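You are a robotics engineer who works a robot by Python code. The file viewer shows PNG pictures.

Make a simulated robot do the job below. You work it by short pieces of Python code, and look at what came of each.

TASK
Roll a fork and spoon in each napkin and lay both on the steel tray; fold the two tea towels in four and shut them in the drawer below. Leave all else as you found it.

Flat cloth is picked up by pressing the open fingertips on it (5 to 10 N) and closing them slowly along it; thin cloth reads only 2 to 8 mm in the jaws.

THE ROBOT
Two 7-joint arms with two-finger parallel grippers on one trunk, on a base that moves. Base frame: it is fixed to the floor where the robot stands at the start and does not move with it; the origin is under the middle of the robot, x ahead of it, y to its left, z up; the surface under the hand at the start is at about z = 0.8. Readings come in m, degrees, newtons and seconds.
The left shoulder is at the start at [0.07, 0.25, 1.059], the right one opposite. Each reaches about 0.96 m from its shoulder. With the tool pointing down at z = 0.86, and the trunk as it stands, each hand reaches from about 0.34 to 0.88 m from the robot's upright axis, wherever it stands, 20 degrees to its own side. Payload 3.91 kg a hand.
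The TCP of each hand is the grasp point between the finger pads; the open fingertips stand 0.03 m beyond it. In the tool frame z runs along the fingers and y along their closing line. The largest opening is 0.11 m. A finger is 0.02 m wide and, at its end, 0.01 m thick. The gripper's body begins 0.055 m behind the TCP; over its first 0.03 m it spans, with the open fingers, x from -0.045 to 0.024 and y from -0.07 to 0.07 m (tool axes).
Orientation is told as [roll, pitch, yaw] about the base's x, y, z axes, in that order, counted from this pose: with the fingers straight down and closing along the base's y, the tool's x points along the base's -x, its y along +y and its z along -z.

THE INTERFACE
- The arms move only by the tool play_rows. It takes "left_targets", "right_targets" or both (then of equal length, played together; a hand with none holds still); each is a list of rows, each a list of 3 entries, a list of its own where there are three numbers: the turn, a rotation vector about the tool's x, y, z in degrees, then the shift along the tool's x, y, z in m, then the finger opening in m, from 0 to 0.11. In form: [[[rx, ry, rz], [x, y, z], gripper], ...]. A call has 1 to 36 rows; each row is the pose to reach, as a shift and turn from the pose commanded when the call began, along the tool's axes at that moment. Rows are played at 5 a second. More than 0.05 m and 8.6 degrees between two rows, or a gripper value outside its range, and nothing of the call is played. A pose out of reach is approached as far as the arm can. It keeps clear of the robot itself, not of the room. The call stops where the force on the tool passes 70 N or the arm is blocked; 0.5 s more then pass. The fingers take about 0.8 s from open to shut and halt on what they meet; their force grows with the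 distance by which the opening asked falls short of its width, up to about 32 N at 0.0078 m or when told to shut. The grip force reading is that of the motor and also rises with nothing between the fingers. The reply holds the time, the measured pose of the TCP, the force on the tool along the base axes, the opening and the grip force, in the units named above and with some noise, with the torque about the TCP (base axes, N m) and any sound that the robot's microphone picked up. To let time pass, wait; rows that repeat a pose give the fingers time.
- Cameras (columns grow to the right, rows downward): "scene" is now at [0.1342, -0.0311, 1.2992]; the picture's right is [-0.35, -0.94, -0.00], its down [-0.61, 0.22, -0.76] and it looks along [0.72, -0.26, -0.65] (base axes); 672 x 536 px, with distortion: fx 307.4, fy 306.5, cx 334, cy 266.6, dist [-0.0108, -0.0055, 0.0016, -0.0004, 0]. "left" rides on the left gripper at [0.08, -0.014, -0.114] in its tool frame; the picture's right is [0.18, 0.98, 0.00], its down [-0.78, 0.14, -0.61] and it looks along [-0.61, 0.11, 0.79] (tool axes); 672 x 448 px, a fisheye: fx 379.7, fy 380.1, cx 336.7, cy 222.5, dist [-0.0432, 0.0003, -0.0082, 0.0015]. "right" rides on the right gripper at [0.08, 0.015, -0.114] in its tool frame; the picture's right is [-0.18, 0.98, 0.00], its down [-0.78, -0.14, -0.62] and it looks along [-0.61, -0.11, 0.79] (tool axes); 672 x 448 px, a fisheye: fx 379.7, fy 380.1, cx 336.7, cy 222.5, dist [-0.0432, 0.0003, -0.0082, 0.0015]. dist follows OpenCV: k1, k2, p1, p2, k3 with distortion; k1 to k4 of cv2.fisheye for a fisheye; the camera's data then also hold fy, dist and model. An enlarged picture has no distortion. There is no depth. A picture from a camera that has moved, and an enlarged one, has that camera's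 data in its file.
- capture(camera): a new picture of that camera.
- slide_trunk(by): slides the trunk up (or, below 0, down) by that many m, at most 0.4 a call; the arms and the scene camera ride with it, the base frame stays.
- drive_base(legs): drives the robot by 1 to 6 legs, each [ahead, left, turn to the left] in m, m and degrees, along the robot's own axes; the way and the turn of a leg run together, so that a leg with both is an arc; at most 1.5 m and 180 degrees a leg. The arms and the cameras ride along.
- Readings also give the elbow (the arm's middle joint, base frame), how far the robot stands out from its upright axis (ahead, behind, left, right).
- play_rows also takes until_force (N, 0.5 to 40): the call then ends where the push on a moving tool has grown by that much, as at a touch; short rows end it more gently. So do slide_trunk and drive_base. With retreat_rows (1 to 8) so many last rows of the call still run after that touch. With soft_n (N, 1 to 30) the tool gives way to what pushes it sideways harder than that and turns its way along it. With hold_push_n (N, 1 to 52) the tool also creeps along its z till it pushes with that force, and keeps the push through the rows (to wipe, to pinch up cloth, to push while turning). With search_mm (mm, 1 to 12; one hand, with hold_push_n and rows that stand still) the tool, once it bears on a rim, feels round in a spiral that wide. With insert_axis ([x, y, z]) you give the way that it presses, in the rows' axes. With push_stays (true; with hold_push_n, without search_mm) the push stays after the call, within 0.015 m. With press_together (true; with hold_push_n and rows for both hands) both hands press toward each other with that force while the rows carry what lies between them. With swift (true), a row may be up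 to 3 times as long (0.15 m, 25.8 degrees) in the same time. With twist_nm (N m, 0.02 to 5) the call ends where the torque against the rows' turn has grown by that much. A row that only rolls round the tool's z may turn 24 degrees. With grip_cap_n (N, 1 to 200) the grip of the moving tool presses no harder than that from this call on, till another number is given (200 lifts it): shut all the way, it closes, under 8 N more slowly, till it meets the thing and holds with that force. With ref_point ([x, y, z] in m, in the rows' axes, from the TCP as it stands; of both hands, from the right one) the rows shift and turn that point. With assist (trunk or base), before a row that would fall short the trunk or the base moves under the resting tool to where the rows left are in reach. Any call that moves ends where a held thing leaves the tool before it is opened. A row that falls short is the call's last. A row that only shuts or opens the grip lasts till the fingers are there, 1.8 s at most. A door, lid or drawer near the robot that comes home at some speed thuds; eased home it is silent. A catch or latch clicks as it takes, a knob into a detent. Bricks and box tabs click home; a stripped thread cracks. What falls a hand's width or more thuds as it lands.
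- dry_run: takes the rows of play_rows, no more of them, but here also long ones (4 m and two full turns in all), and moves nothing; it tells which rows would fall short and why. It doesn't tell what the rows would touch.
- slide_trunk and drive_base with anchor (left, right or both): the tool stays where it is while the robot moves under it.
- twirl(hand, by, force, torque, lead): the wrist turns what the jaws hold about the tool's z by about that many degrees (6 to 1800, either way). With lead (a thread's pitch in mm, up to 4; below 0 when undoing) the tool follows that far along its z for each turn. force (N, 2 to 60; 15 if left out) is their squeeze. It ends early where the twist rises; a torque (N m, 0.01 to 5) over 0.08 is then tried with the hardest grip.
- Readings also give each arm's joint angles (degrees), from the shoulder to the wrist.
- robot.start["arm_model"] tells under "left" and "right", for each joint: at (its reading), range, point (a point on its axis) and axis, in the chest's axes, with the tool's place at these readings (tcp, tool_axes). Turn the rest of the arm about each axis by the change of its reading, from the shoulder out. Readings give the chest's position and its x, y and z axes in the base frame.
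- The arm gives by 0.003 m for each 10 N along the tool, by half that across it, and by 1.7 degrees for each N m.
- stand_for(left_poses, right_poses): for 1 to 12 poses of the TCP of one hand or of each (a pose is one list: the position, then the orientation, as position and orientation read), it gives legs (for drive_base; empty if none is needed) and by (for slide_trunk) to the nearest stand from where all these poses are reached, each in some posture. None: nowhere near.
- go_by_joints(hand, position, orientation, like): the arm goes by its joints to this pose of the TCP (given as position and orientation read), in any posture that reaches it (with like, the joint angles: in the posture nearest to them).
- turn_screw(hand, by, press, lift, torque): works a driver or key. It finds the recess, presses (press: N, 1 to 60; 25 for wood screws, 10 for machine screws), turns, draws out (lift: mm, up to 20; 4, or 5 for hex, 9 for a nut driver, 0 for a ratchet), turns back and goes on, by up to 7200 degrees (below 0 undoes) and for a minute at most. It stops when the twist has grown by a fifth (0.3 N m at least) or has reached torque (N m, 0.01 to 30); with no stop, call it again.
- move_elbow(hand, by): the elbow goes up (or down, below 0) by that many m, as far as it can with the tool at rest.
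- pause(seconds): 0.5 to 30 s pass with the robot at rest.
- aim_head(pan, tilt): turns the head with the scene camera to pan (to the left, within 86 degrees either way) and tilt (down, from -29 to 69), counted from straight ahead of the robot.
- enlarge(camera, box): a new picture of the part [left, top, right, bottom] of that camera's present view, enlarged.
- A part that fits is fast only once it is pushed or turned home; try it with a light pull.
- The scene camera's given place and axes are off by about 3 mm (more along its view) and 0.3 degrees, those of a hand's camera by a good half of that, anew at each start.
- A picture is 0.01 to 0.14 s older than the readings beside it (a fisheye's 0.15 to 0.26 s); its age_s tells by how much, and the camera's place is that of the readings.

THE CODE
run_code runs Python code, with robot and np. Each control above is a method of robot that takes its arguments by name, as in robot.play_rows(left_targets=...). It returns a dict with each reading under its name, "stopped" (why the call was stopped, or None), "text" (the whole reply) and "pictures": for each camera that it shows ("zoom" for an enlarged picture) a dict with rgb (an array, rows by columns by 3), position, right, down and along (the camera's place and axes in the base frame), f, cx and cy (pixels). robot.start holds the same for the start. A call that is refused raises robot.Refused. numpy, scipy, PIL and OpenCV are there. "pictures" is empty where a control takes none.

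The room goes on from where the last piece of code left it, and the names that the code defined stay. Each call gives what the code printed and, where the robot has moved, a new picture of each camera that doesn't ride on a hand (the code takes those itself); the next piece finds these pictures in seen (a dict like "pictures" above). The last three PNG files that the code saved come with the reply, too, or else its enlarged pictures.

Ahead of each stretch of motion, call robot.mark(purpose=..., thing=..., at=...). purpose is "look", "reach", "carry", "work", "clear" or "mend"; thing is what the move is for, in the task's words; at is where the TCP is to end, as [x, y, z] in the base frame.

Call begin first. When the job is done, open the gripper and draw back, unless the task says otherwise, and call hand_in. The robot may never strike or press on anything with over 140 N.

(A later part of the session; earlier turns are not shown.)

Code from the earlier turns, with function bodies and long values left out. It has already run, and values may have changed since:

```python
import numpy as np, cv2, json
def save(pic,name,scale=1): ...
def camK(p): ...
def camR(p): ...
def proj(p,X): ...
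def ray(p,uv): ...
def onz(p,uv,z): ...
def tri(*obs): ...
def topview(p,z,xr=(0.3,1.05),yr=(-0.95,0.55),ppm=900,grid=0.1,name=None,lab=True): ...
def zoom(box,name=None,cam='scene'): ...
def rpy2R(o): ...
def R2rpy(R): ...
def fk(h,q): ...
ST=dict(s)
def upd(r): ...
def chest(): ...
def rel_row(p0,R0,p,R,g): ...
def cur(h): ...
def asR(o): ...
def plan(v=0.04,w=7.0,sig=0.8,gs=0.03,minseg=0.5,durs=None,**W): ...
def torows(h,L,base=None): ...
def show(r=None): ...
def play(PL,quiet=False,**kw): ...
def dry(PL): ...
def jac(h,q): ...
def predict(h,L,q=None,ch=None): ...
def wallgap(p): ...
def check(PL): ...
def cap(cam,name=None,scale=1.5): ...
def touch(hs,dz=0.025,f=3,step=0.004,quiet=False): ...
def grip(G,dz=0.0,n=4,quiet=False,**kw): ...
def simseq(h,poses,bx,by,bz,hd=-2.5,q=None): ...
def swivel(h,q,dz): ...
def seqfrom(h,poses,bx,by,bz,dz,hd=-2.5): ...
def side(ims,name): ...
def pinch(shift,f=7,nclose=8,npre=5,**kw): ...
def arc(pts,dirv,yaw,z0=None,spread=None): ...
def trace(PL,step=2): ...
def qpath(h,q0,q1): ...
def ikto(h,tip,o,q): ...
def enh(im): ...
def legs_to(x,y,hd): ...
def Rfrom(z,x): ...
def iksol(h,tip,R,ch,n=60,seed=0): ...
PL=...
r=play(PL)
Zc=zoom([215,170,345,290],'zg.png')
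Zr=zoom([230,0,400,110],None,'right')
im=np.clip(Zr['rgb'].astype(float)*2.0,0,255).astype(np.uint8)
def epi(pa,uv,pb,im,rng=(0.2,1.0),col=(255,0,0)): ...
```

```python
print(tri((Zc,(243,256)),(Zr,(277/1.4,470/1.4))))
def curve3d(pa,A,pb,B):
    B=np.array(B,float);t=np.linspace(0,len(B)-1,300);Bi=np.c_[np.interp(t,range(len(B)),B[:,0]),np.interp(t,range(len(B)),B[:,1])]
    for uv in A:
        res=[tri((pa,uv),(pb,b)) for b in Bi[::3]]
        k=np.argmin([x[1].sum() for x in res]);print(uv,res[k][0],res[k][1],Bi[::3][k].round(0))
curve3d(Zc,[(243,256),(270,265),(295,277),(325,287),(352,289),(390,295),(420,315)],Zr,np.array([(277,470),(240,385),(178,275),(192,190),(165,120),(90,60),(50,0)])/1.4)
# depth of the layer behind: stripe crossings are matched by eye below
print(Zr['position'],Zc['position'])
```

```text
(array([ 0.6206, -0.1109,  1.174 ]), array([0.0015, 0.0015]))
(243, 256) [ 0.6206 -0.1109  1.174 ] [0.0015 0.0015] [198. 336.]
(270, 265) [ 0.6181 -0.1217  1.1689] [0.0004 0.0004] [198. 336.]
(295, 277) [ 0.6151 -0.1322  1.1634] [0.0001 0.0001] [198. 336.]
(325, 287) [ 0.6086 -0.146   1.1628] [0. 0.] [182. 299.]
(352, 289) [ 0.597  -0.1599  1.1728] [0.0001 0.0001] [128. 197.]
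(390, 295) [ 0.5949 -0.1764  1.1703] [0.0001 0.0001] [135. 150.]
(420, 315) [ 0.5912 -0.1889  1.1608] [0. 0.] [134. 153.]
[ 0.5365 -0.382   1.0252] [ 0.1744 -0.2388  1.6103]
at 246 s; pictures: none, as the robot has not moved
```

```python
PL=plan(right=[([0.594,-0.19,1.11],[0,136,-115],0.04),([0.598,-0.16,1.152],[0,138,-114],0.04)],v=0.025,sig=0.6)
check(PL)
r=play(PL)
R1=cap('right');save(np.clip(R1['rgb']*1.5,0,255).astype(np.uint8),'r1.png',1.5)
Zc=zoom([215,170,345,290],'zg.png')
```

```text
right 7 rows; end q [  17.    3.  -39.   79.  -12.   55. -141.] elbow [ 0.232 -0.502  1.008] min wall gap (centre) 0.353 err 0.0
every row is in reach
stopped: None | t 248.3
left tip [ 0.6195 -0.0982  1.4802] rpy [0.2, -12.2, 92.1] F [0.3, 0.3, 0.3] open 0.0026 gf 31.8 
    q [137.3, 23.8, -113.8, 83.4, 125.2, -104.5, 145.6] elbow [0.3909, 0.146, 1.6561]
right tip [ 0.5978 -0.1601  1.1513] rpy [179.8, 41.9, 65.7] F [-0.6, 0.9, -1.0] open 0.04 gf 0.1 
    q [16.3, 3.5, -39.3, 79.6, -11.9, 55.0, -141.4] elbow [0.229, -0.5029, 1.007]
base [0.0454, -0.2325, -2.5] chest [0.0489, -0.2323, 1.3865] out [0.63, 0.29, 0.48, 0.34]
{"right joints allow a turn about the tool's z of": [360.0, -40.0]}
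at 248 s; pictures: scene, r1.png, zg.png
```

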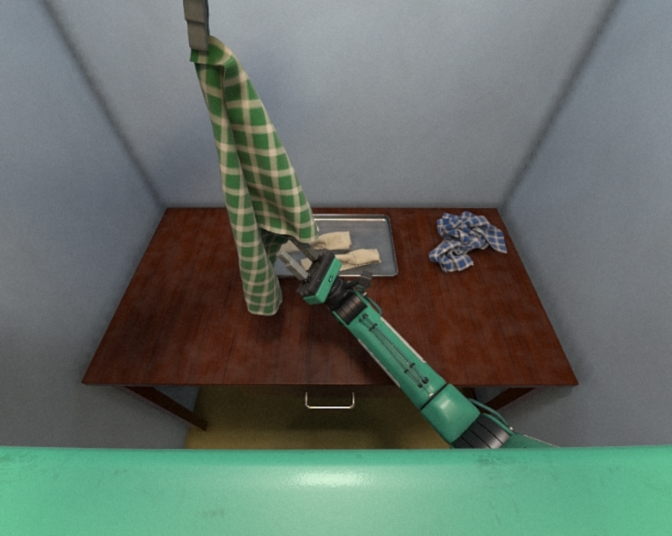

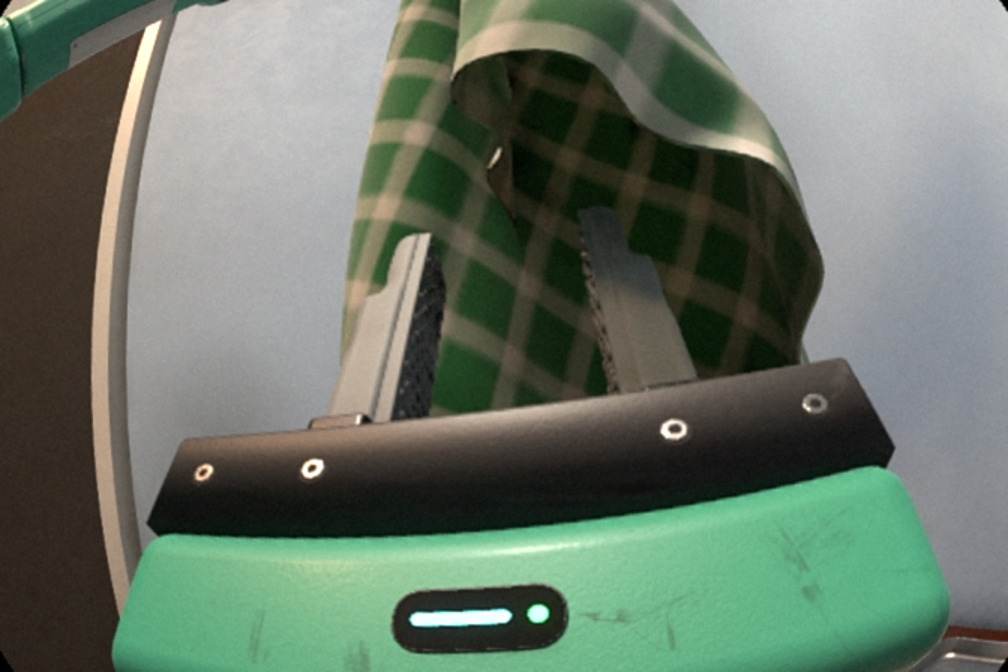

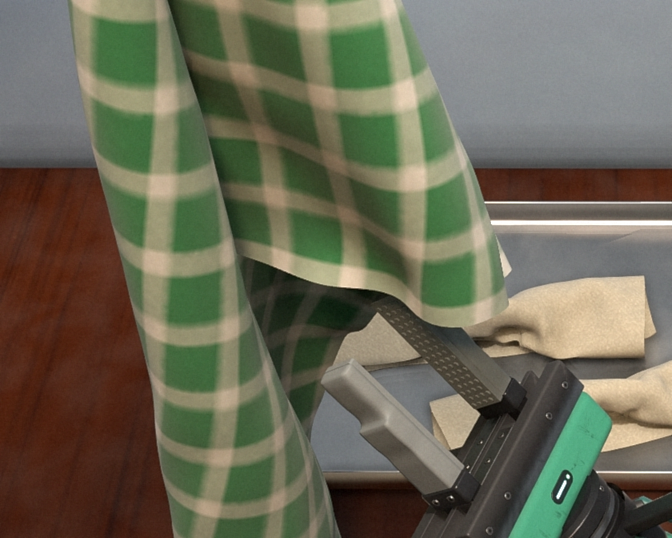

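```python
Zr2=zoom([270,20,410,180],None,'right')
im=np.clip(Zr2['rgb'].astype(float)*2.2,0,255).astype(np.uint8)
epi(Zr,(277/1.4,470/1.4),Zr2,im,(0.15,0.6));epi(Zr,(178/1.4,275/1.4),Zr2,im,(0.15,0.6),(0,255,255));epi(Zc,(243,256),Zr2,im,col=(255,255,0))
save(im,'zr.png',1.3)
```

```text
at 248 s; pictures: zr.png
```

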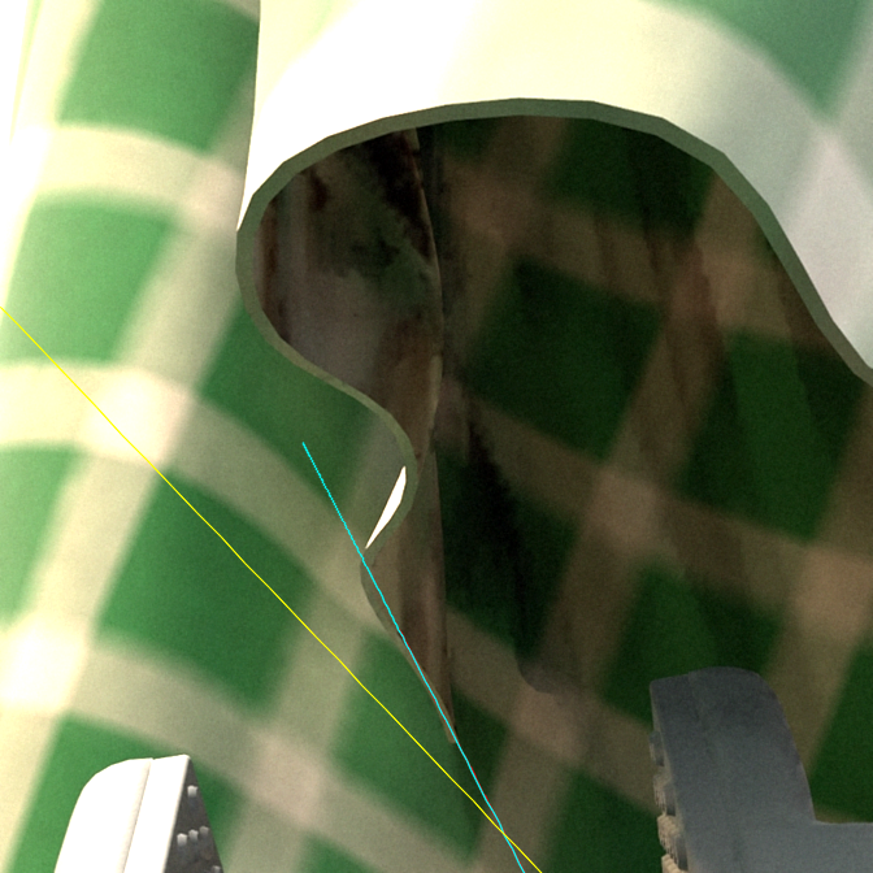

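```python
print(tri((Zr,(277/1.4,470/1.4)),(Zr2,(452/1.3,742/1.3))))
print(tri((Zr,(178/1.4,275/1.4)),(Zr2,(362/1.3,572/1.3))))
print(tri((Zr,(192/1.4,190/1.4)),(Zr2,(413/1.3,465/1.3))))
curve3d(Zc,[(243,256),(270,265),(295,277),(325,287),(352,289),(390,295),(420,315)],Zr2,np.array([(452,742),(410,660),(362,572),(413,475),(385,410),(290,355),(240,260),(300,160)])/1.3)
print(proj(Zc,tri((Zr,(277/1.4,470/1.4)),(Zr2,(452/1.3,742/1.3)))[0]))
```

```text
(array([ 0.6256, -0.0982,  1.1821]), array([0.0003, 0.0003]))
(array([ 0.5994, -0.1494,  1.1797]), array([0.0003, 0.0003]))
(array([ 0.5999, -0.1641,  1.1823]), array([0.0009, 0.0009]))
(243, 256) [ 0.6193 -0.1108  1.1757] [0.0016 0.0016] [348. 571.]
(270, 265) [ 0.6159 -0.122   1.1718] [0.0007 0.0007] [348. 571.]
(295, 277) [ 0.612  -0.1328  1.1675] [0.0006 0.0006] [348. 571.]
(325, 287) [ 0.6071 -0.1458  1.1646] [0. 0.] [341. 557.]
(352, 289) [ 0.5961 -0.1596  1.174 ] [0.0001 0.0001] [280. 442.]
(390, 295) [ 0.5942 -0.1761  1.1716] [0.0001 0.0001] [305. 390.]
(420, 315) [ 0.5891 -0.1886  1.1634] [0. 0.] [299. 401.]
[[214.86447065 233.34696786]]
at 248 s; pictures: none, as the robot has not moved
```

```python
PL=plan(right=[([0.610,-0.132,1.18],[0,138,-115],0.036),([0.616,-0.119,1.203],[0,138,-116],0.034)],v=0.015,sig=0.5)
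r=play(PL)
R1=cap('right');save(np.clip(R1['rgb']*1.5,0,255).astype(np.uint8),'r1.png',1.5)
Zc=zoom([215,170,345,290],'zg.png')
```

```text
stopped: None | t 250.0
left tip [ 0.6196 -0.0979  1.4801] rpy [0.2, -12.2, 92.1] F [0.6, 0.2, 0.4] open 0.0026 gf 31.8 
    q [137.4, 23.8, -113.8, 83.4, 125.2, -104.5, 145.6] elbow [0.3909, 0.146, 1.6561]
right tip [ 0.616  -0.1191  1.2032] rpy [180.0, 41.9, 64.1] F [-0.4, 0.6, -1.3] open 0.0339 gf 0.1 
    q [19.3, -1.4, -39.4, 81.3, -13.6, 47.2, -141.7] elbow [0.2501, -0.47, 1.0149]
base [0.0454, -0.2325, -2.5] chest [0.0489, -0.2319, 1.3865] out [0.63, 0.29, 0.48, 0.32]
{"right joints allow a turn about the tool's z of": [360.0, -40.0]}
at 251 s; pictures: scene, r1.png, zg.png
```

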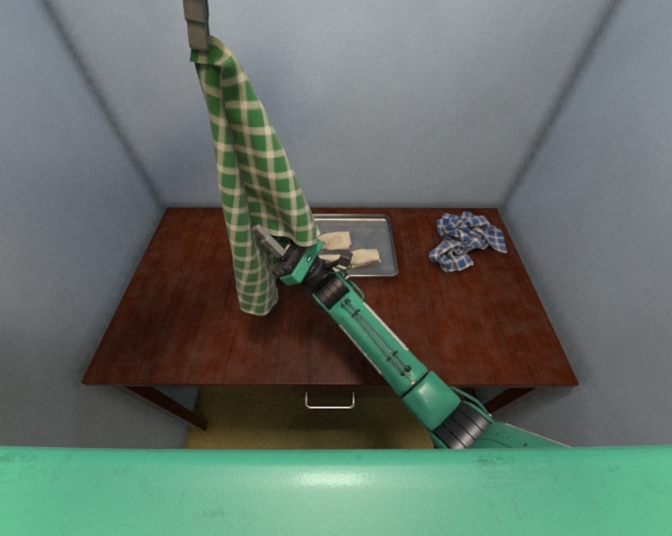

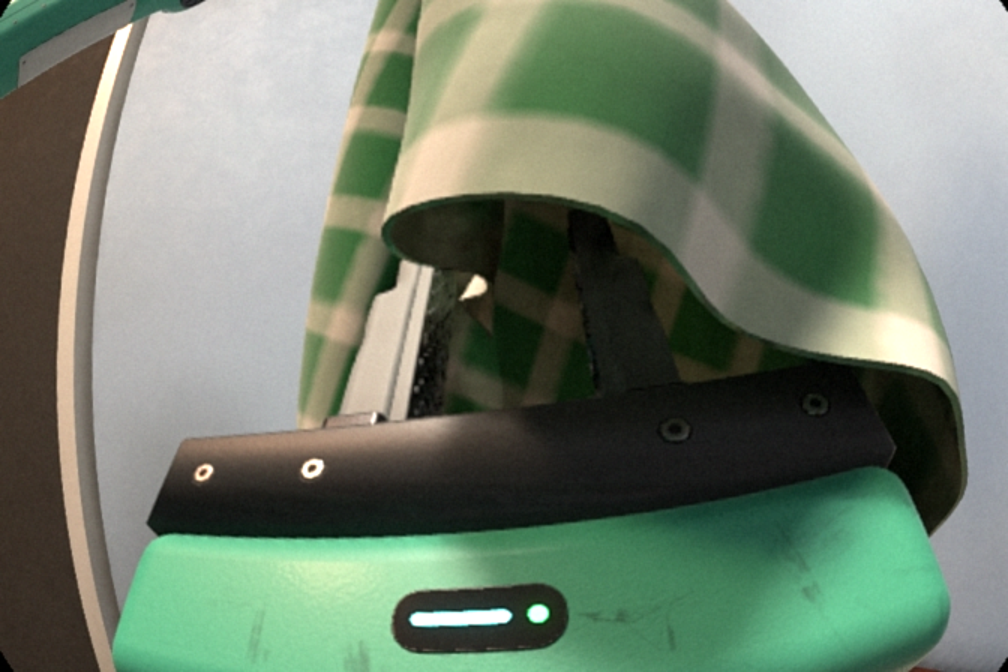

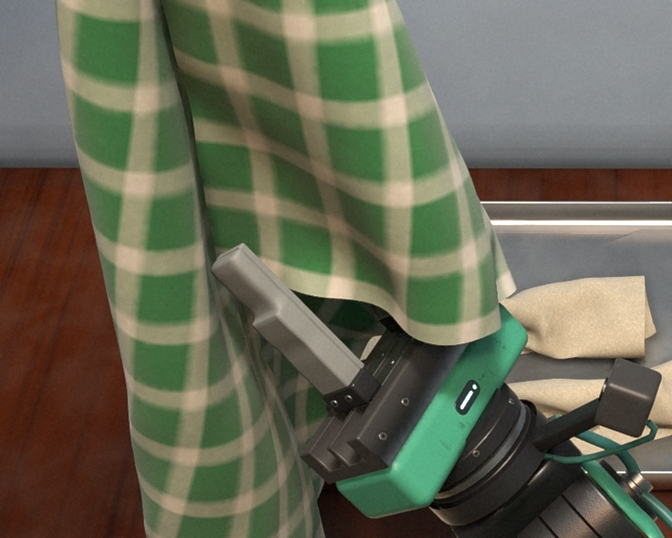

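```python
t,R=cur('right')
r=play({'right':[(t+np.array([0.001,0.003,0.002]),R,0.018),(t+np.array([0.001,0.003,0.002]),R,0.0)]},grip_cap_n=200)
R1=cap('right');save(np.clip(R1['rgb']*1.5,0,255).astype(np.uint8),'r1.png',1.5)
Zc=zoom([230,190,310,270],'zg.png')
```

```text
stopped: None | t 251.9
left tip [ 0.6197 -0.0978  1.48  ] rpy [0.2, -12.2, 92.1] F [0.5, 0.3, 0.3] open 0.0026 gf 32.1 
    q [137.4, 23.8, -113.8, 83.4, 125.2, -104.5, 145.6] elbow [0.3909, 0.146, 1.6561]
right tip [ 0.6175 -0.1161  1.2049] rpy [180.0, 42.0, 64.1] F [-0.7, 0.7, -1.1] open 0.0019 gf 32.0 
    q [19.6, -1.7, -39.5, 81.1, -13.7, 47.0, -141.6] elbow [0.2521, -0.468, 1.016]
base [0.0454, -0.2325, -2.5] chest [0.049, -0.2319, 1.3865] out [0.63, 0.29, 0.48, 0.32]
{"right joints allow a turn about the tool's z of": [360.0, -40.0]}
at 254 s; pictures: scene, r1.png, zg.png
```

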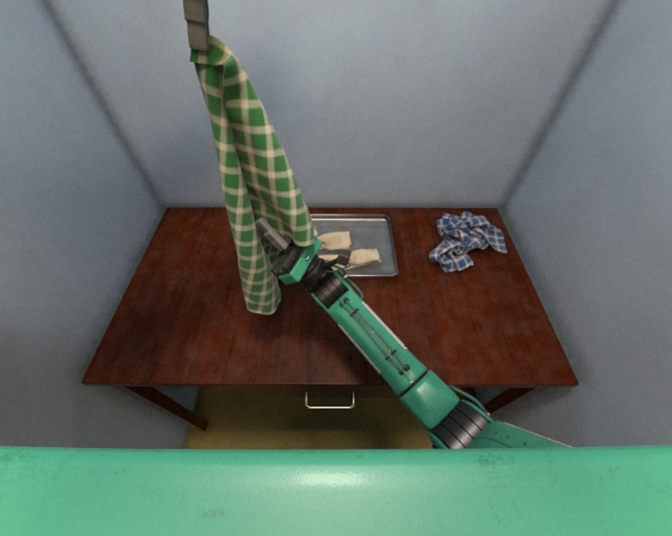

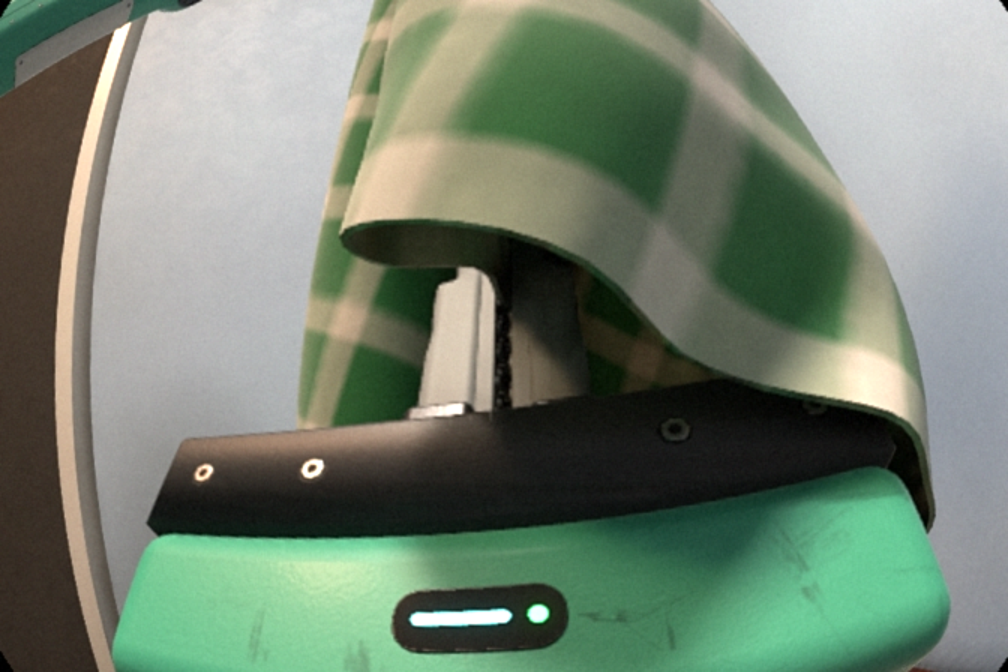

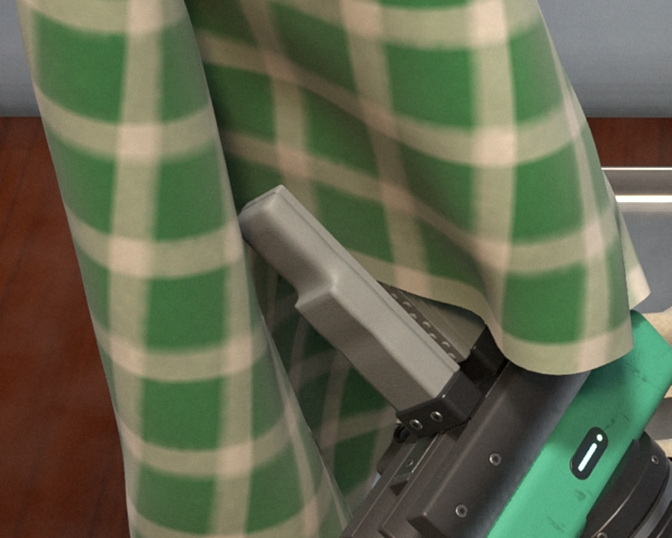

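```python
PL=plan(left=[([0.605,-0.075,1.44],[0,-6,91],0),([0.575,-0.025,1.38],[0,4,90],0),([0.55,0.015,1.31],[0,12,88],0)],
        right=[([0.565,-0.17,1.21],[0,110,-102],0),([0.54,-0.225,1.245],[0,62,-92],0),([0.54,-0.25,1.31],[0,15,-98],0)],v=0.025,w=6,sig=0.9)
trace(PL,3);print(dry(PL))
print([round(float(np.linalg.norm(a[0]-b[0])),3) for a,b in zip(PL['left'],PL['right'])])
```

```text
left 0 [ 0.619 -0.097  1.479] [  0. -12.  92.] q [ 137.   24. -114.   83.  125. -104.  145.] elb [0.39 0.15 1.65] gap 0.287
left 3 [ 0.613 -0.087  1.461] [ 0. -9. 92.] q [ 136.   27. -114.   87.  125. -101.  146.] elb [0.39 0.17 1.64] gap 0.264
left 6 [ 0.604 -0.074  1.439] [ 0. -6. 91.] q [ 136.   32. -114.   93.  124.  -97.  147.] elb [0.38 0.2  1.63] gap 0.234
left 9 [ 0.594 -0.057  1.418] [ 0. -2. 91.] q [ 135.   37. -114.   98.  124.  -94.  147.] elb [0.38 0.23 1.61] gap 0.203
left 12 [ 0.583 -0.039  1.397] [ 0.  1. 90.] q [ 135.   43. -114.  102.  123.  -91.  146.] elb [0.36 0.26 1.6 ] gap 0.173
left 15 [ 0.573 -0.022  1.374] [ 0.  5. 90.] q [ 134.   48. -115.  107.  122.  -88.  145.] elb [0.35 0.29 1.57] gap 0.146
left 18 [ 0.564 -0.007  1.349] [ 0.  8. 89.] q [ 132.   53. -115.  110.  121.  -85.  144.] elb [0.34 0.31 1.55] gap 0.123
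left 21 [0.555 0.008 1.323] [ 0. 11. 88.] q [ 131.   57. -116.  113.  119.  -82.  142.] elb [0.32 0.34 1.53] gap 0.103
left 24 [0.55  0.015 1.31 ] [ 0. 12. 88.] q [ 130.   60. -117.  115.  118.  -81.  140.] elb [0.31 0.34 1.52] gap 0.093
left 24 [0.55  0.015 1.31 ] [ 0. 12. 88.] q [ 130.   60. -117.  115.  118.  -81.  140.] elb [0.31 0.34 1.52] gap 0.093
right 0 [ 0.616 -0.118  1.205] [180.  43.  64.] q [  20.   -1.  -40.   82.  -14.   46. -141.] elb [ 0.25 -0.47  1.02] gap 0.434
right 3 [ 0.593 -0.141  1.207] [179.  55.  69.] q [  23.   12.  -46.   94.  -16.   34. -129.] elb [ 0.27 -0.56  1.03] gap 0.344
right 6 [ 0.567 -0.17   1.211] [179.  71.  77.] q [  34.   29.  -58.  105.  -17.   23. -114.] elb [ 0.31 -0.67  1.1 ] gap 0.238
right 9 [ 0.556 -0.19   1.223] [157.  88.  58.] q [ 57.  40. -77. 113. -20.  15. -97.] elb [ 0.36 -0.74  1.22] gap 0.17
right 12 [ 0.547 -0.21   1.235] [  3.  75. -91.] q [  87.   43. -102.  117.  -22.   14.  -80.] elb [ 0.39 -0.76  1.37] gap 0.154
right 15 [ 0.54  -0.227  1.251] [ -0.  58. -93.] q [ 114.   38. -122.  118.  -23.   18.  -65.] elb [ 0.4  -0.73  1.51] gap 0.185
right 18 [ 0.54  -0.236  1.274] [ -1.  41. -95.] q [ 133.   26. -133.  116.  -22.   24.  -51.] elb [ 0.37 -0.66  1.63] gap 0.252
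right 21 [ 0.54  -0.245  1.298] [ -0.  24. -97.] q [ 144.   15. -138.  112.  -21.   36.  -42.] elb [ 0.34 -0.58  1.7 ] gap 0.328
right 24 [ 0.54 -0.25  1.31] [  0.  15. -98.] q [ 148.    9. -139.  109.  -21.   43.  -39.] elb [ 0.32 -0.54  1.72] gap 0.366
right 24 [ 0.54 -0.25  1.31] [  0.  15. -98.] q [ 148.    9. -139.  109.  -21.   43.  -39.] elb [ 0.32 -0.54  1.72] gap 0.366
every row is in reach
[0.275, 0.271, 0.266, 0.261, 0.256, 0.253, 0.25, 0.246, 0.242, 0.239, 0.238, 0.237, 0.238, 0.239, 0.241, 0.241, 0.241, 0.241, 0.242, 0.245, 0.249, 0.255, 0.26, 0.264, 0.265]
at 254 s; pictures: scene
```

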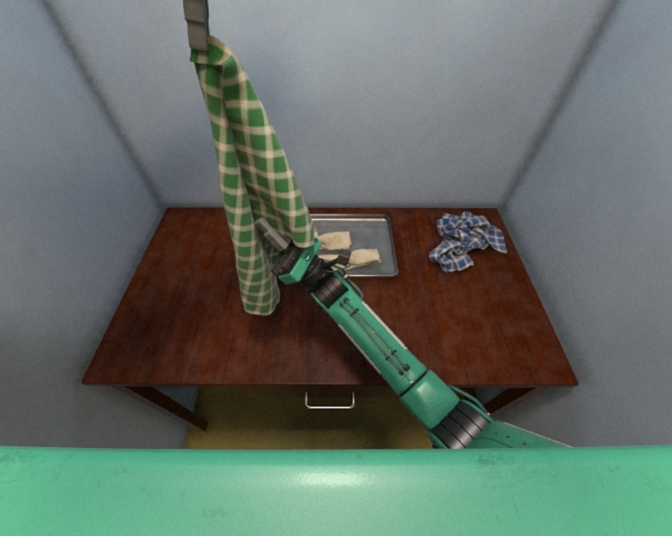

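```python
robot.mark(purpose='work',thing='green tea towel',at=[0.56,-0.31,1.34])
PL=plan(left=[([0.61,-0.085,1.44],[0,-7,91],0),([0.585,-0.06,1.38],[0,0,90],0),([0.565,-0.035,1.31],[0,6,88],0)],
        right=[([0.565,-0.175,1.21],[0,110,-102],0),([0.55,-0.26,1.245],[0,62,-90],0),([0.555,-0.305,1.31],[0,15,-95],0)],v=0.025,w=6,sig=0.9)
check(PL)
r=play(PL)
```

```text
left 25 rows; end q [ 129.   49. -117.  112.  118.  -80.  147.] elbow [0.361 0.296 1.553] min wall gap (centre) 0.141 err 0.0
right 25 rows; end q [ 140.   23. -132.  109.  -39.   52.  -34.] elbow [ 0.346 -0.635  1.668] min wall gap (centre) 0.137 err 0.0001
every row is in reach
stopped: None | t 260.6
left tip [ 0.566  -0.0378  1.3103] rpy [-0.4, 6.2, 88.0] F [0.5, 0.5, 0.6] open 0.0026 gf 31.7 
    q [128.7, 49.5, -115.6, 113.1, 117.0, -80.1, 147.4] elbow [0.3581, 0.2949, 1.551]
right tip [ 0.5549 -0.3054  1.3103] rpy [-0.3, 15.0, -95.0] F [-0.3, 0.2, -0.7] open 0.0019 gf 32.0 
    q [137.7, 25.0, -127.7, 109.0, -43.2, 54.8, -30.0] elbow [0.3521, -0.6519, 1.6522]
base [0.0454, -0.2325, -2.5] chest [0.049, -0.2323, 1.3867] out [0.57, 0.29, 0.62, 0.48]
{"left joints allow a turn about the tool's z of": [320.0, -40.0], "right joints allow a turn about the tool's z of": [220.0, -160.0]}
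at 261 s; pictures: scene
```

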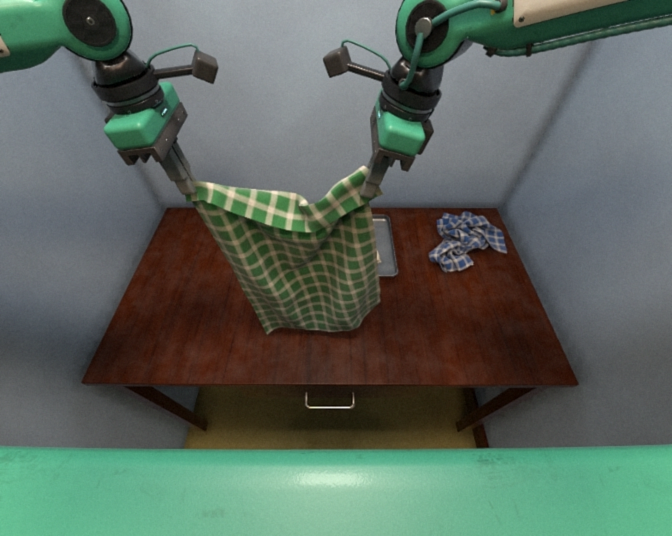

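```python
def spread(d,f=1.5,step=0.003):
    (tl,Rl),(tr,Rr)=cur('left'),cur('right');u=(tl-tr)/np.linalg.norm(tl-tr);n=int(np.ceil(d/2/step))
    r=play({'left':[(tl+u*d/2*(i+1)/n,Rl,0) for i in range(n)],'right':[(tr-u*d/2*(i+1)/n,Rr,0) for i in range(n)]},until_force=f)
    print('span',np.linalg.norm(cur('left')[0]-cur('right')[0]).round(4));return r
r=spread(0.07)
Za=zoom([140,120,430,350],'zg.png')
L1=cap('left','l1.png',1);R1=cap('right','r1.png',1)
```

```text
stopped: stopped in row 11 (left hand): the force on the tool changed by as much as was asked; the commanded pose now lies on the row's line, as far along as the tool got | t 265.7
left tip [ 0.5668 -0.0097  1.3103] rpy [-0.4, 6.2, 88.0] F [0.2, -0.5, 0.8] open 0.0026 gf 31.5 
    q [130.0, 52.7, -117.2, 113.0, 116.7, -81.5, 144.3] elbow [0.342, 0.3111, 1.544]
right tip [ 0.5535 -0.3322  1.3107] rpy [-0.3, 15.0, -95.0] F [-0.3, 1.2, -0.7] open 0.0019 gf 32.6 
    q [138.2, 28.9, -128.5, 110.3, -44.4, 56.3, -31.6] elbow [0.3421, -0.6771, 1.6439]
base [0.0454, -0.2325, -2.5] chest [0.0487, -0.2318, 1.3855] out [0.57, 0.29, 0.64, 0.51]
{"left joints allow a turn about the tool's z of": [320.0, -30.0], "right joints allow a turn about the tool's z of": [220.0, -150.0], 'stopped in row 11 (left hand)': "the force on the tool changed by as much as was asked; the commanded pose now lies on the row's line, as far along as the tool got"}
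span 0.3227
at 267 s; pictures: scene, zg.png, l1.png, r1.png
```

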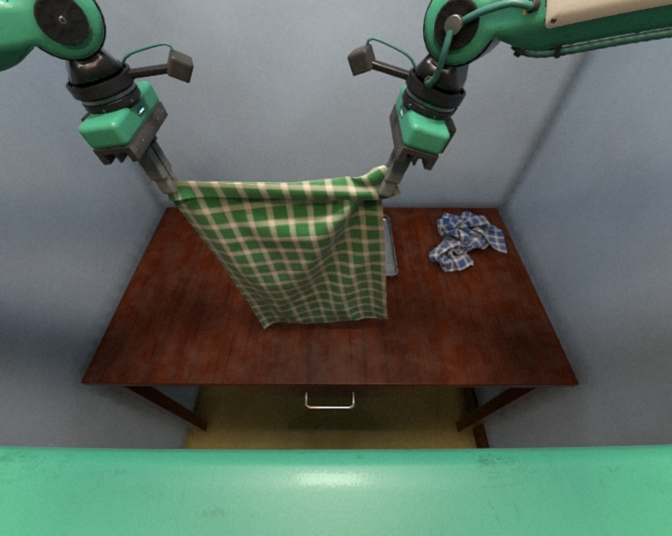

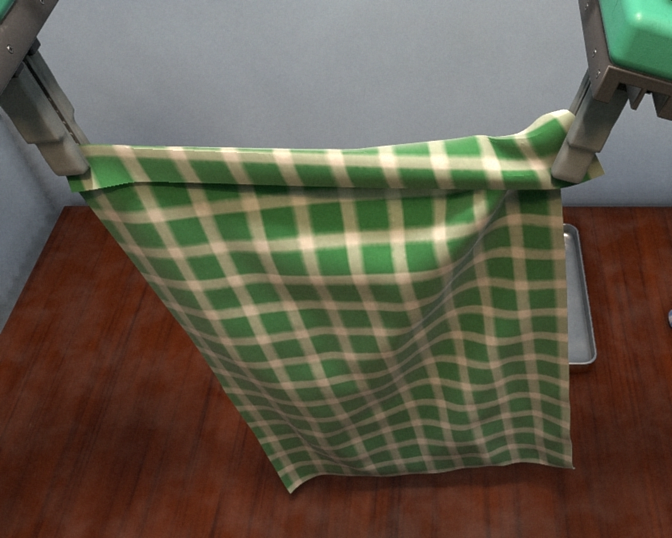

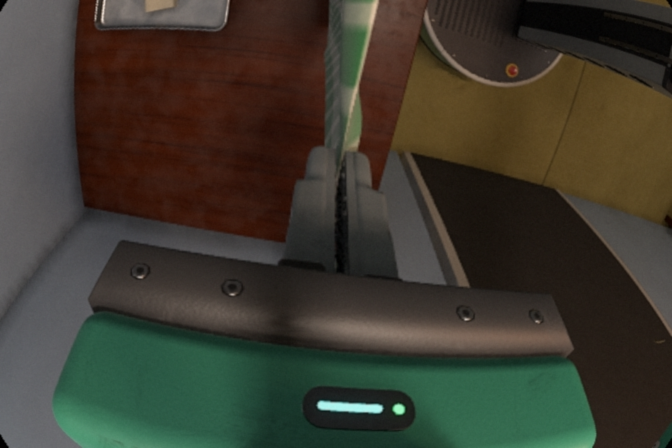

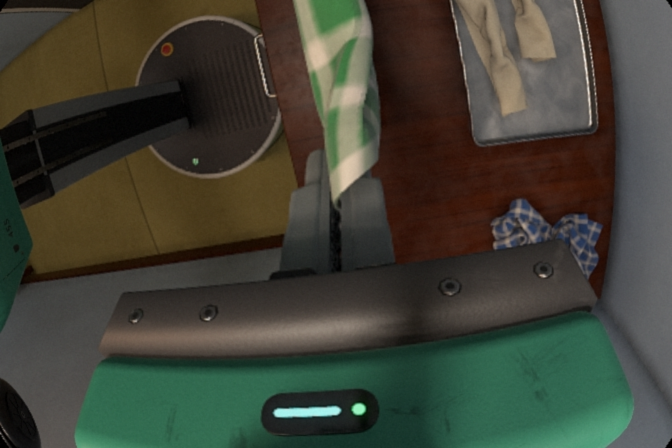

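```python
def onx(p,uv,x):
    d=ray(p,uv);o=np.array(p['position']);t=(x-o[0])/d[:,0];return (o+d*t[:,None]).squeeze()
for x in(0.54,0.56,0.58): print(x,onx(Za,[(290,493),(430,472),(574,468)],x).round(3).tolist())
print('table front edge',onz(seen['scene'],[(82,382),(330,384),(578,384)],0.80).round(3).tolist())
print('tray front',onz(seen['scene'],[(395,276)],0.80).round(3))
```

```text
0.54 [[0.54, -0.074, 0.869], [0.54, -0.234, 0.905], [0.54, -0.395, 0.9]]
0.56 [[0.56, -0.065, 0.828], [0.56, -0.234, 0.867], [0.56, -0.404, 0.861]]
0.58 [[0.58, -0.056, 0.788], [0.58, -0.234, 0.828], [0.58, -0.412, 0.822]]
table front edge [[0.452, 0.404, 0.8], [0.418, -0.24, 0.8], [0.385, -0.883, 0.8]]
tray front [ 0.752 -0.465  0.8  ]
at 267 s; pictures: none, as the robot has not moved
```

```python
TH=np.radians(-2.6);EX=np.array([np.cos(TH),np.sin(TH),0]);EY=np.array([-np.sin(TH),np.cos(TH),0])
def pair(pts,yc,span,ol,orr):
    """pts: (x at the centre line, z[, left rpy, right rpy])"""
    W={'left':[],'right':[]}
    for a in pts:
        c=np.array([a[0],yc-0.0454*(a[0]-0.45),a[1]])
        W['left'].append((c+EY*span/2,a[2] if len(a)>2 else ol,0.0));W['right'].append((c-EY*span/2,a[3] if len(a)>2 else orr,0.0))
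    return W
OL=[0,5,87.4];OR=[0,15,-95]
W=pair([(0.42,1.30),(0.385,1.23),(0.48,1.20),(0.62,1.11),(0.74,1.04),(0.70,1.0),(0.60,0.91),(0.485,0.815)],-0.16,0.319,OL,OR)
PL=plan(**W,v=0.025,sig=0.9)
trace(PL,4);print(dry(PL))
```

```text
left 0 [ 0.563 -0.009  1.31 ] [-0.  6. 88.] q [ 130.   53. -117.  113.  117.  -81.  144.] elb [0.34 0.31 1.54] gap 0.123
left 4 [ 0.481 -0.003  1.304] [-0.  5. 88.] q [ 135.   59. -117.  127.  117.  -82.  152.] elb [0.3  0.34 1.53] gap 0.095
left 8 [0.408 0.002 1.26 ] [-0.  5. 87.] q [ 135.   65. -120.  141.  112.  -80.  159.] elb [0.28 0.37 1.51] gap 0.073
left 12 [ 4.54e-01 -1.00e-03  1.21e+00] [ 0.  5. 87.] q [ 127.   62. -124.  135.  104.  -74.  157.] elb [0.31 0.35 1.5 ] gap 0.085
left 16 [ 0.541 -0.004  1.165] [ 0.  5. 87.] q [ 119.   54. -125.  121.  101.  -68.  149.] elb [0.36 0.32 1.49] gap 0.116
left 20 [ 0.624 -0.008  1.112] [ 0.  5. 87.] q [ 110.   46. -125.  105.  102.  -63.  141.] elb [0.41 0.28 1.47] gap 0.152
left 24 [ 0.709 -0.012  1.062] [ 0.  5. 87.] q [ 101.   38. -123.   86.  106.  -62.  131.] elb [0.46 0.23 1.43] gap 0.199
left 28 [ 0.708 -0.012  1.001] [ 0.  5. 87.] q [  95.   36. -124.   83.  104.  -57.  131.] elb [0.47 0.22 1.4 ] gap 0.209
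left 32 [ 0.635 -0.009  0.935] [ 0.  5. 87.] q [  92.   39. -130.   93.   94.  -48.  141.] elb [0.46 0.24 1.38] gap 0.191
left 36 [ 0.56  -0.005  0.871] [ 0.  5. 87.] q [  87.   40. -135.  100.   79.  -40.  155.] elb [0.45 0.25 1.35] gap 0.184
left 40 [ 0.496 -0.002  0.818] [ 0.  5. 87.] q [  80.   41. -137.  104.   64.  -37.  167.] elb [0.44 0.25 1.32] gap 0.18
left 41 [ 0.492 -0.002  0.815] [-0.  5. 87.] q [  80.   41. -137.  104.   63.  -37.  168.] elb [0.44 0.25 1.31] gap 0.179
right 0 [ 0.549 -0.332  1.31 ] [ -0.  15. -95.] q [ 138.   29. -129.  111.  -44.   56.  -32.] elb [ 0.34 -0.67  1.64] gap 0.235
right 4 [ 0.467 -0.323  1.304] [ -0.  15. -95.] q [ 145.   31. -129.  124.  -46.   50.  -23.] elb [ 0.31 -0.68  1.67] gap 0.226
right 8 [ 0.394 -0.317  1.26 ] [ -0.  15. -95.] q [ 148.   28. -132.  137.  -51.   38.  -12.] elb [ 0.3  -0.66  1.69] gap 0.245
right 12 [ 0.44  -0.319  1.21 ] [  0.  15. -95.] q [ 140.   24. -138.  132.  -58.   33.  -14.] elb [ 0.34 -0.64  1.66] gap 0.267
right 16 [ 0.527 -0.323  1.165] [  0.  15. -95.] q [ 129.   23. -139.  118.  -58.   36.  -23.] elb [ 0.4  -0.64  1.61] gap 0.273
right 20 [ 0.61  -0.327  1.112] [  0.  15. -95.] q [ 117.   21. -137.  102.  -57.   39.  -33.] elb [ 0.44 -0.63  1.55] gap 0.285
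right 24 [ 0.695 -0.331  1.062] [  0.  15. -95.] q [ 106.   18. -133.   83.  -54.   44.  -44.] elb [ 0.47 -0.61  1.48] gap 0.307
right 28 [ 0.693 -0.331  1.001] [  0.  15. -95.] q [ 100.   16. -135.   80.  -55.   40.  -45.] elb [ 0.48 -0.6   1.44] gap 0.318
right 32 [ 0.62  -0.327  0.935] [  0.  15. -95.] q [  99.   14. -144.   90.  -63.   26.  -34.] elb [ 0.49 -0.59  1.43] gap 0.331
right 36 [ 0.545 -0.324  0.871] [  0.  15. -95.] q [  99.    1. -160.   97.  -71.    5.  -15.] elb [ 0.5  -0.5   1.43] gap 0.413
right 40 [ 0.481 -0.321  0.818] [  0.  15. -95.] q [  95.  -19. -179.  100.  -55.  -18.  -14.] elb [ 0.49 -0.37  1.4 ] gap 0.548
right 41 [ 0.478 -0.321  0.815] [  0.  15. -95.] q [  95.  -20. -180.  100.  -54.  -19.  -14.] elb [ 0.49 -0.36  1.4 ] gap 0.552
every row is in reach
at 267 s; pictures: scene
```

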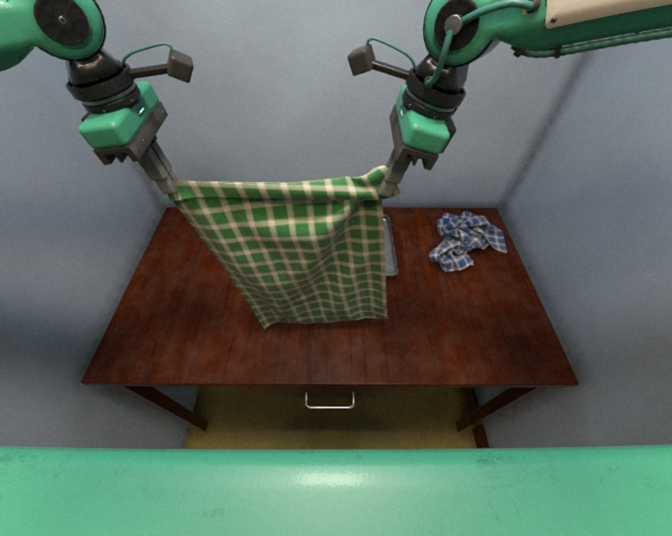

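```python
W=pair([(0.41,1.30),(0.405,1.255),(0.48,1.195),(0.62,1.10),(0.735,1.035)],-0.175,0.319,OL,OR)
PL=plan(**W,v=0.025,sig=0.9)
for dz in(0,0.05,0.09):
    q=swivel('left',ST['left_joint angles'],dz);res=predict('left',PL['left'],q)
    print(dz,q.round(0),min(wallgap(a[1]) for a in res),res[-1][0].round(0),np.array([a[0] for a in res]).max(0).round(0))
```

```text
0 [ 130.   53. -117.  113.  117.  -82.  144.] 0.086 [  96.   32. -122.   76.  107.  -61.  127.] [ 137.   62. -117.  139.  118.  -61.  160.]
0.05 [ 140.   48. -131.  113.  123.  -74.  140.] 0.105 [ 101.   29. -131.   76.  115.  -56.  125.] [ 150.   56. -131.  139.  123.  -54.  157.]
0.09 [ 147.   43. -142.  113.  129.  -68.  135.] 0.132 [ 104.   27. -138.   76.  122.  -52.  123.] [ 160.   50. -138.  139.  129.  -48.  152.]
at 267 s; pictures: none, as the robot has not moved
```

```python
robot.mark(purpose='work',thing='green tea towel',at=[0.74,-0.03,1.065])
r=upd(robot.move_elbow(hand='left',by=0.06))
PL=plan(**W,v=0.022,sig=1.0)
check(PL)
r=play(PL)
Za=zoom([190,200,430,400],'zg.png')
topview(Za,0.802,xr=(0.38,0.78),yr=(-0.44,0.08),ppm=1900,grid=0.05,name='t0.png');
```

```text
left 31 rows; end q [ 102.   29. -133.   76.  117.  -55.  124.] elbow [0.488 0.179 1.445] min wall gap (centre) 0.11 err 0.0001
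right 31 rows; end q [ 100.   17. -132.   74.  -53.   47.  -50.] elbow [ 0.481 -0.606  1.442] min wall gap (centre) 0.212 err 0.0001
every row is in reach
stopped: None | t 274.5
left tip [ 0.7419 -0.0288  1.0348] rpy [0.0, 4.7, 87.4] F [0.1, 0.3, 0.8] open 0.0026 gf 31.7 
    q [96.3, 33.3, -121.1, 77.7, 105.9, -61.2, 128.4] elbow [0.4768, 0.2029, 1.4139]
right tip [ 0.7285 -0.3481  1.0345] rpy [0.1, 14.9, -95.0] F [0.0, 0.1, -0.6] open 0.0019 gf 31.9 
    q [95.2, 21.5, -120.8, 75.2, -65.4, 52.1, -44.5] elbow [0.4741, -0.634, 1.411]
base [0.0454, -0.2325, -2.5] chest [0.0509, -0.2328, 1.3867] out [0.75, 0.29, 0.54, 0.47]
{"left joints allow a turn about the tool's z of": [300.0, -50.0], "right joints allow a turn about the tool's z of": [230.0, -130.0]}
at 275 s; pictures: scene, zg.png, t0.png
```

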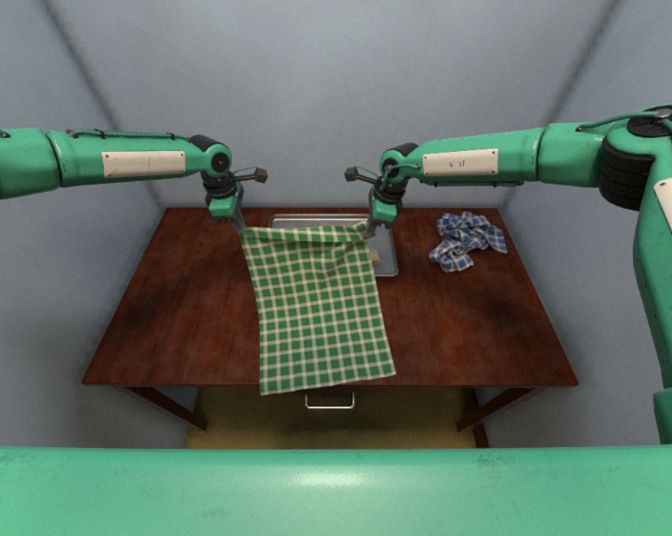

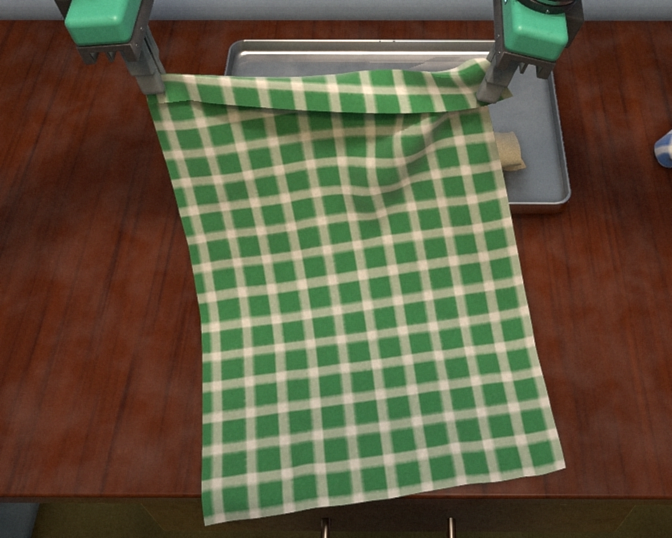

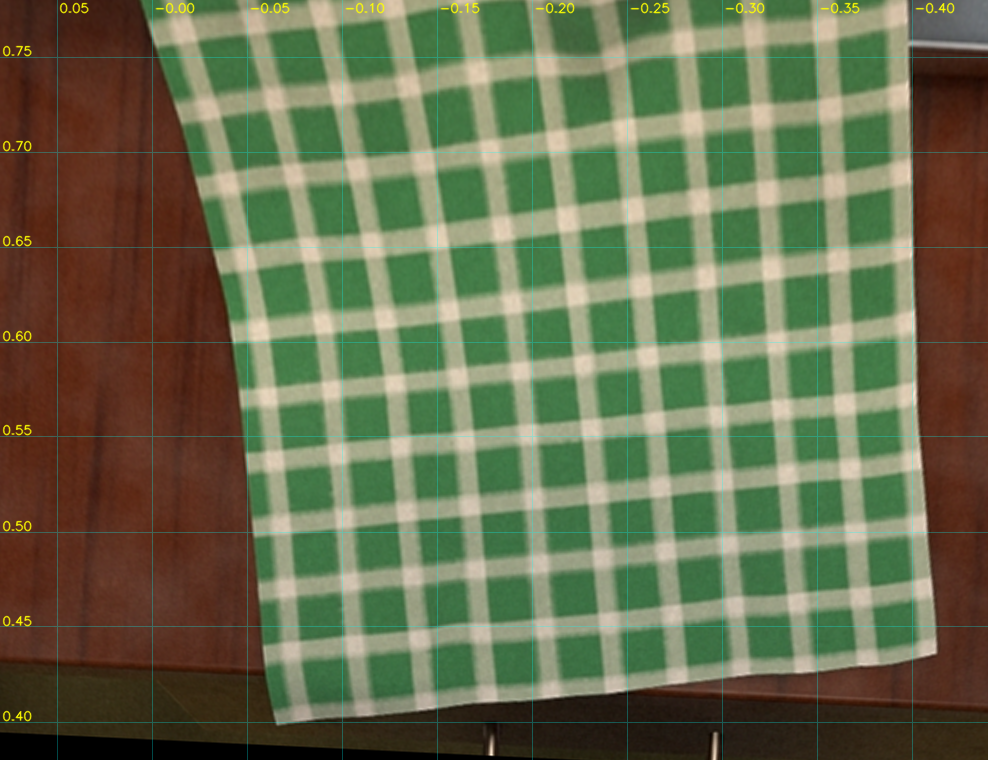

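```python
tl,_=cur('left');tr,_=cur('right')
PL=plan(left=[(tl+np.array([0.05,-0.002,0.008]),OL,0)],right=[(tr+np.array([0.008,0.008,0.0]),OR,0)],v=0.015,sig=0.7)
print(np.linalg.norm(PL['left'][-1][0]-PL['right'][-1][0]));check(PL)
r=play(PL)
Za=zoom([190,200,430,400],'zg.png')
topview(Za,0.802,xr=(0.38,0.78),yr=(-0.44,0.08),ppm=1900,grid=0.05,name='t0.png');
```

```text
0.3143886385386595
left 6 rows; end q [  93.   28. -118.   63.  110.  -65.  120.] elbow [0.499 0.168 1.397] min wall gap (centre) 0.231 err 0.0001
right 6 rows; end q [  94.   20. -120.   72.  -64.   53.  -46.] elbow [ 0.482 -0.621  1.404] min wall gap (centre) 0.286 err 0.0
every row is in reach
stopped: None | t 277.0
left tip [ 0.7915 -0.0305  1.0424] rpy [0.2, 5.3, 87.4] F [0.1, 0.4, 0.6] open 0.0026 gf 32.2 
    q [93.2, 28.5, -117.3, 64.4, 109.3, -65.5, 120.5] elbow [0.4929, 0.1721, 1.398]
right tip [ 0.7363 -0.3399  1.0354] rpy [0.1, 14.9, -95.0] F [0.0, 0.1, -0.4] open 0.0019 gf 31.3 
    q [94.7, 20.0, -120.2, 72.9, -64.9, 52.9, -45.1] elbow [0.478, -0.6242, 1.4081]
base [0.0454, -0.2325, -2.5] chest [0.0509, -0.2328, 1.3867] out [0.8, 0.29, 0.51, 0.46]
{"left joints allow a turn about the tool's z of": [290.0, -60.0], "right joints allow a turn about the tool's z of": [230.0, -130.0]}
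at 277 s; pictures: scene, zg.png, t0.png
```

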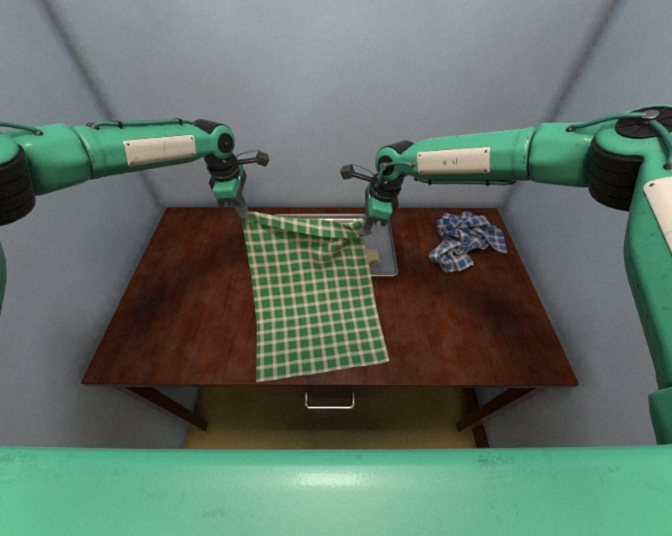

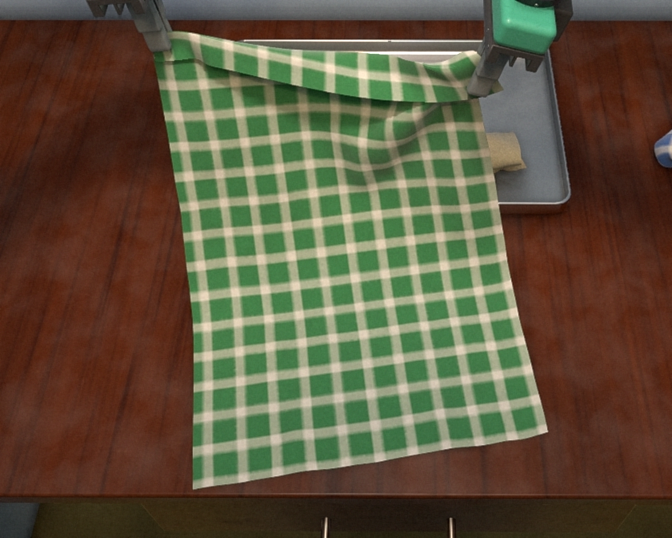

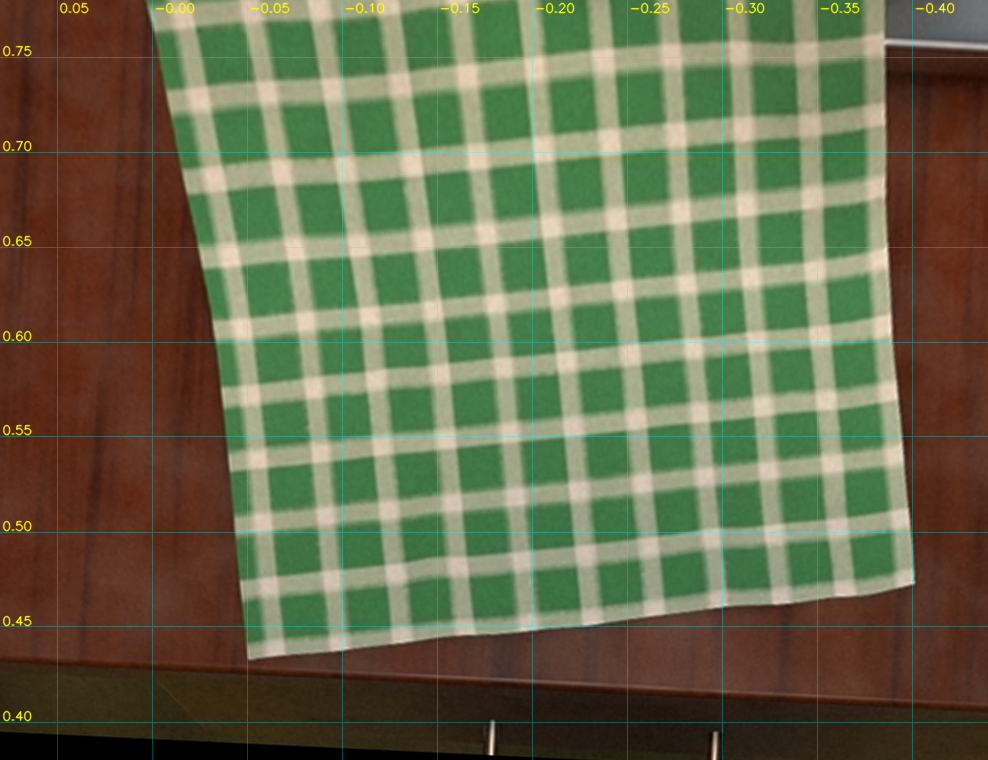

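```python
def frame(A,B):
    A=np.r_[A,0.];B=np.r_[B,0.];ey=(A-B)/np.linalg.norm(A-B);ex=np.array([ey[1],-ey[0],0]);return A,B,ex,ey
A_,B_,ex,ey=frame((0.433,-0.050),(0.472,-0.401))
UP=np.array([0,0,1.])
sl=[(0.27,0.192),(0.17,0.165),(0.095,0.105),(0.055,0.05),(0.042,0.025)]
sr=[(0.245,0.195),(0.155,0.165),(0.08,0.105),(0.04,0.05),(0.027,0.025)]
orr=[[-5,12,-100],[-15,8,-110],[-28,4,-120],[-37,0,-127],[-40,0,-129]]
W={'left':[(A_-ey*0.014+ex*a+UP*(0.798+b),[0,5,88],0) for a,b in sl],
   'right':[(B_+ey*0.025+ex*a+UP*(0.803+b),o,0) for (a,b),o in zip(sr,orr)]}
PL=plan(**W,v=[0.025,0.022,0.02,0.016,0.012],sig=0.8)
print([round(float(np.linalg.norm(a[0]-b[0])),3) for a,b in zip(PL['left'],PL['right'])][::3])
check(PL)
if 'every row' in dry(PL):
    r=play(PL)
    Za=zoom([220,260,420,400],'zg.png')
    cap('left','l1.png',1);cap('right','r1.png',1)
```

```text
[0.314, 0.313, 0.315, 0.315, 0.315, 0.315, 0.315, 0.315]
left 23 rows; end q [  78.   36. -134.  107.   59.  -42.  178.] elbow [0.461 0.223 1.302] min wall gap (centre) 0.193 err 0.0001
right 23 rows; end q [  71.   27. -124.   75.  -48.   55.  -30.] elbow [ 0.44  -0.664  1.259] min wall gap (centre) 0.25 err 0.0
every row is in reach
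stopped: None | t 282.2
left tip [ 0.4769 -0.0583  0.8221] rpy [-0.2, 5.0, 87.8] F [0.1, 0.2, 1.0] open 0.0026 gf 31.6 
    q [60.8, 44.5, -109.7, 107.0, 54.9, -55.9, 166.0] elbow [0.3949, 0.2679, 1.234]
right tip [ 0.4958 -0.3722  0.8278] rpy [-39.9, 0.2, -128.9] F [0.0, -0.2, -0.7] open 0.0019 gf 32.3 
    q [71.8, 26.6, -124.5, 75.9, -47.7, 54.6, -30.1] elbow [0.4379, -0.6661, 1.261]
base [0.0454, -0.2325, -2.5] chest [0.0491, -0.2326, 1.3849] out [0.63, 0.29, 0.6, 0.5]
{"left joints allow a turn about the tool's z of": [360.0, -10.0], "right joints allow a turn about the tool's z of": [210.0, -150.0]}
at 282 s; pictures: scene, zg.png, l1.png, r1.png
```

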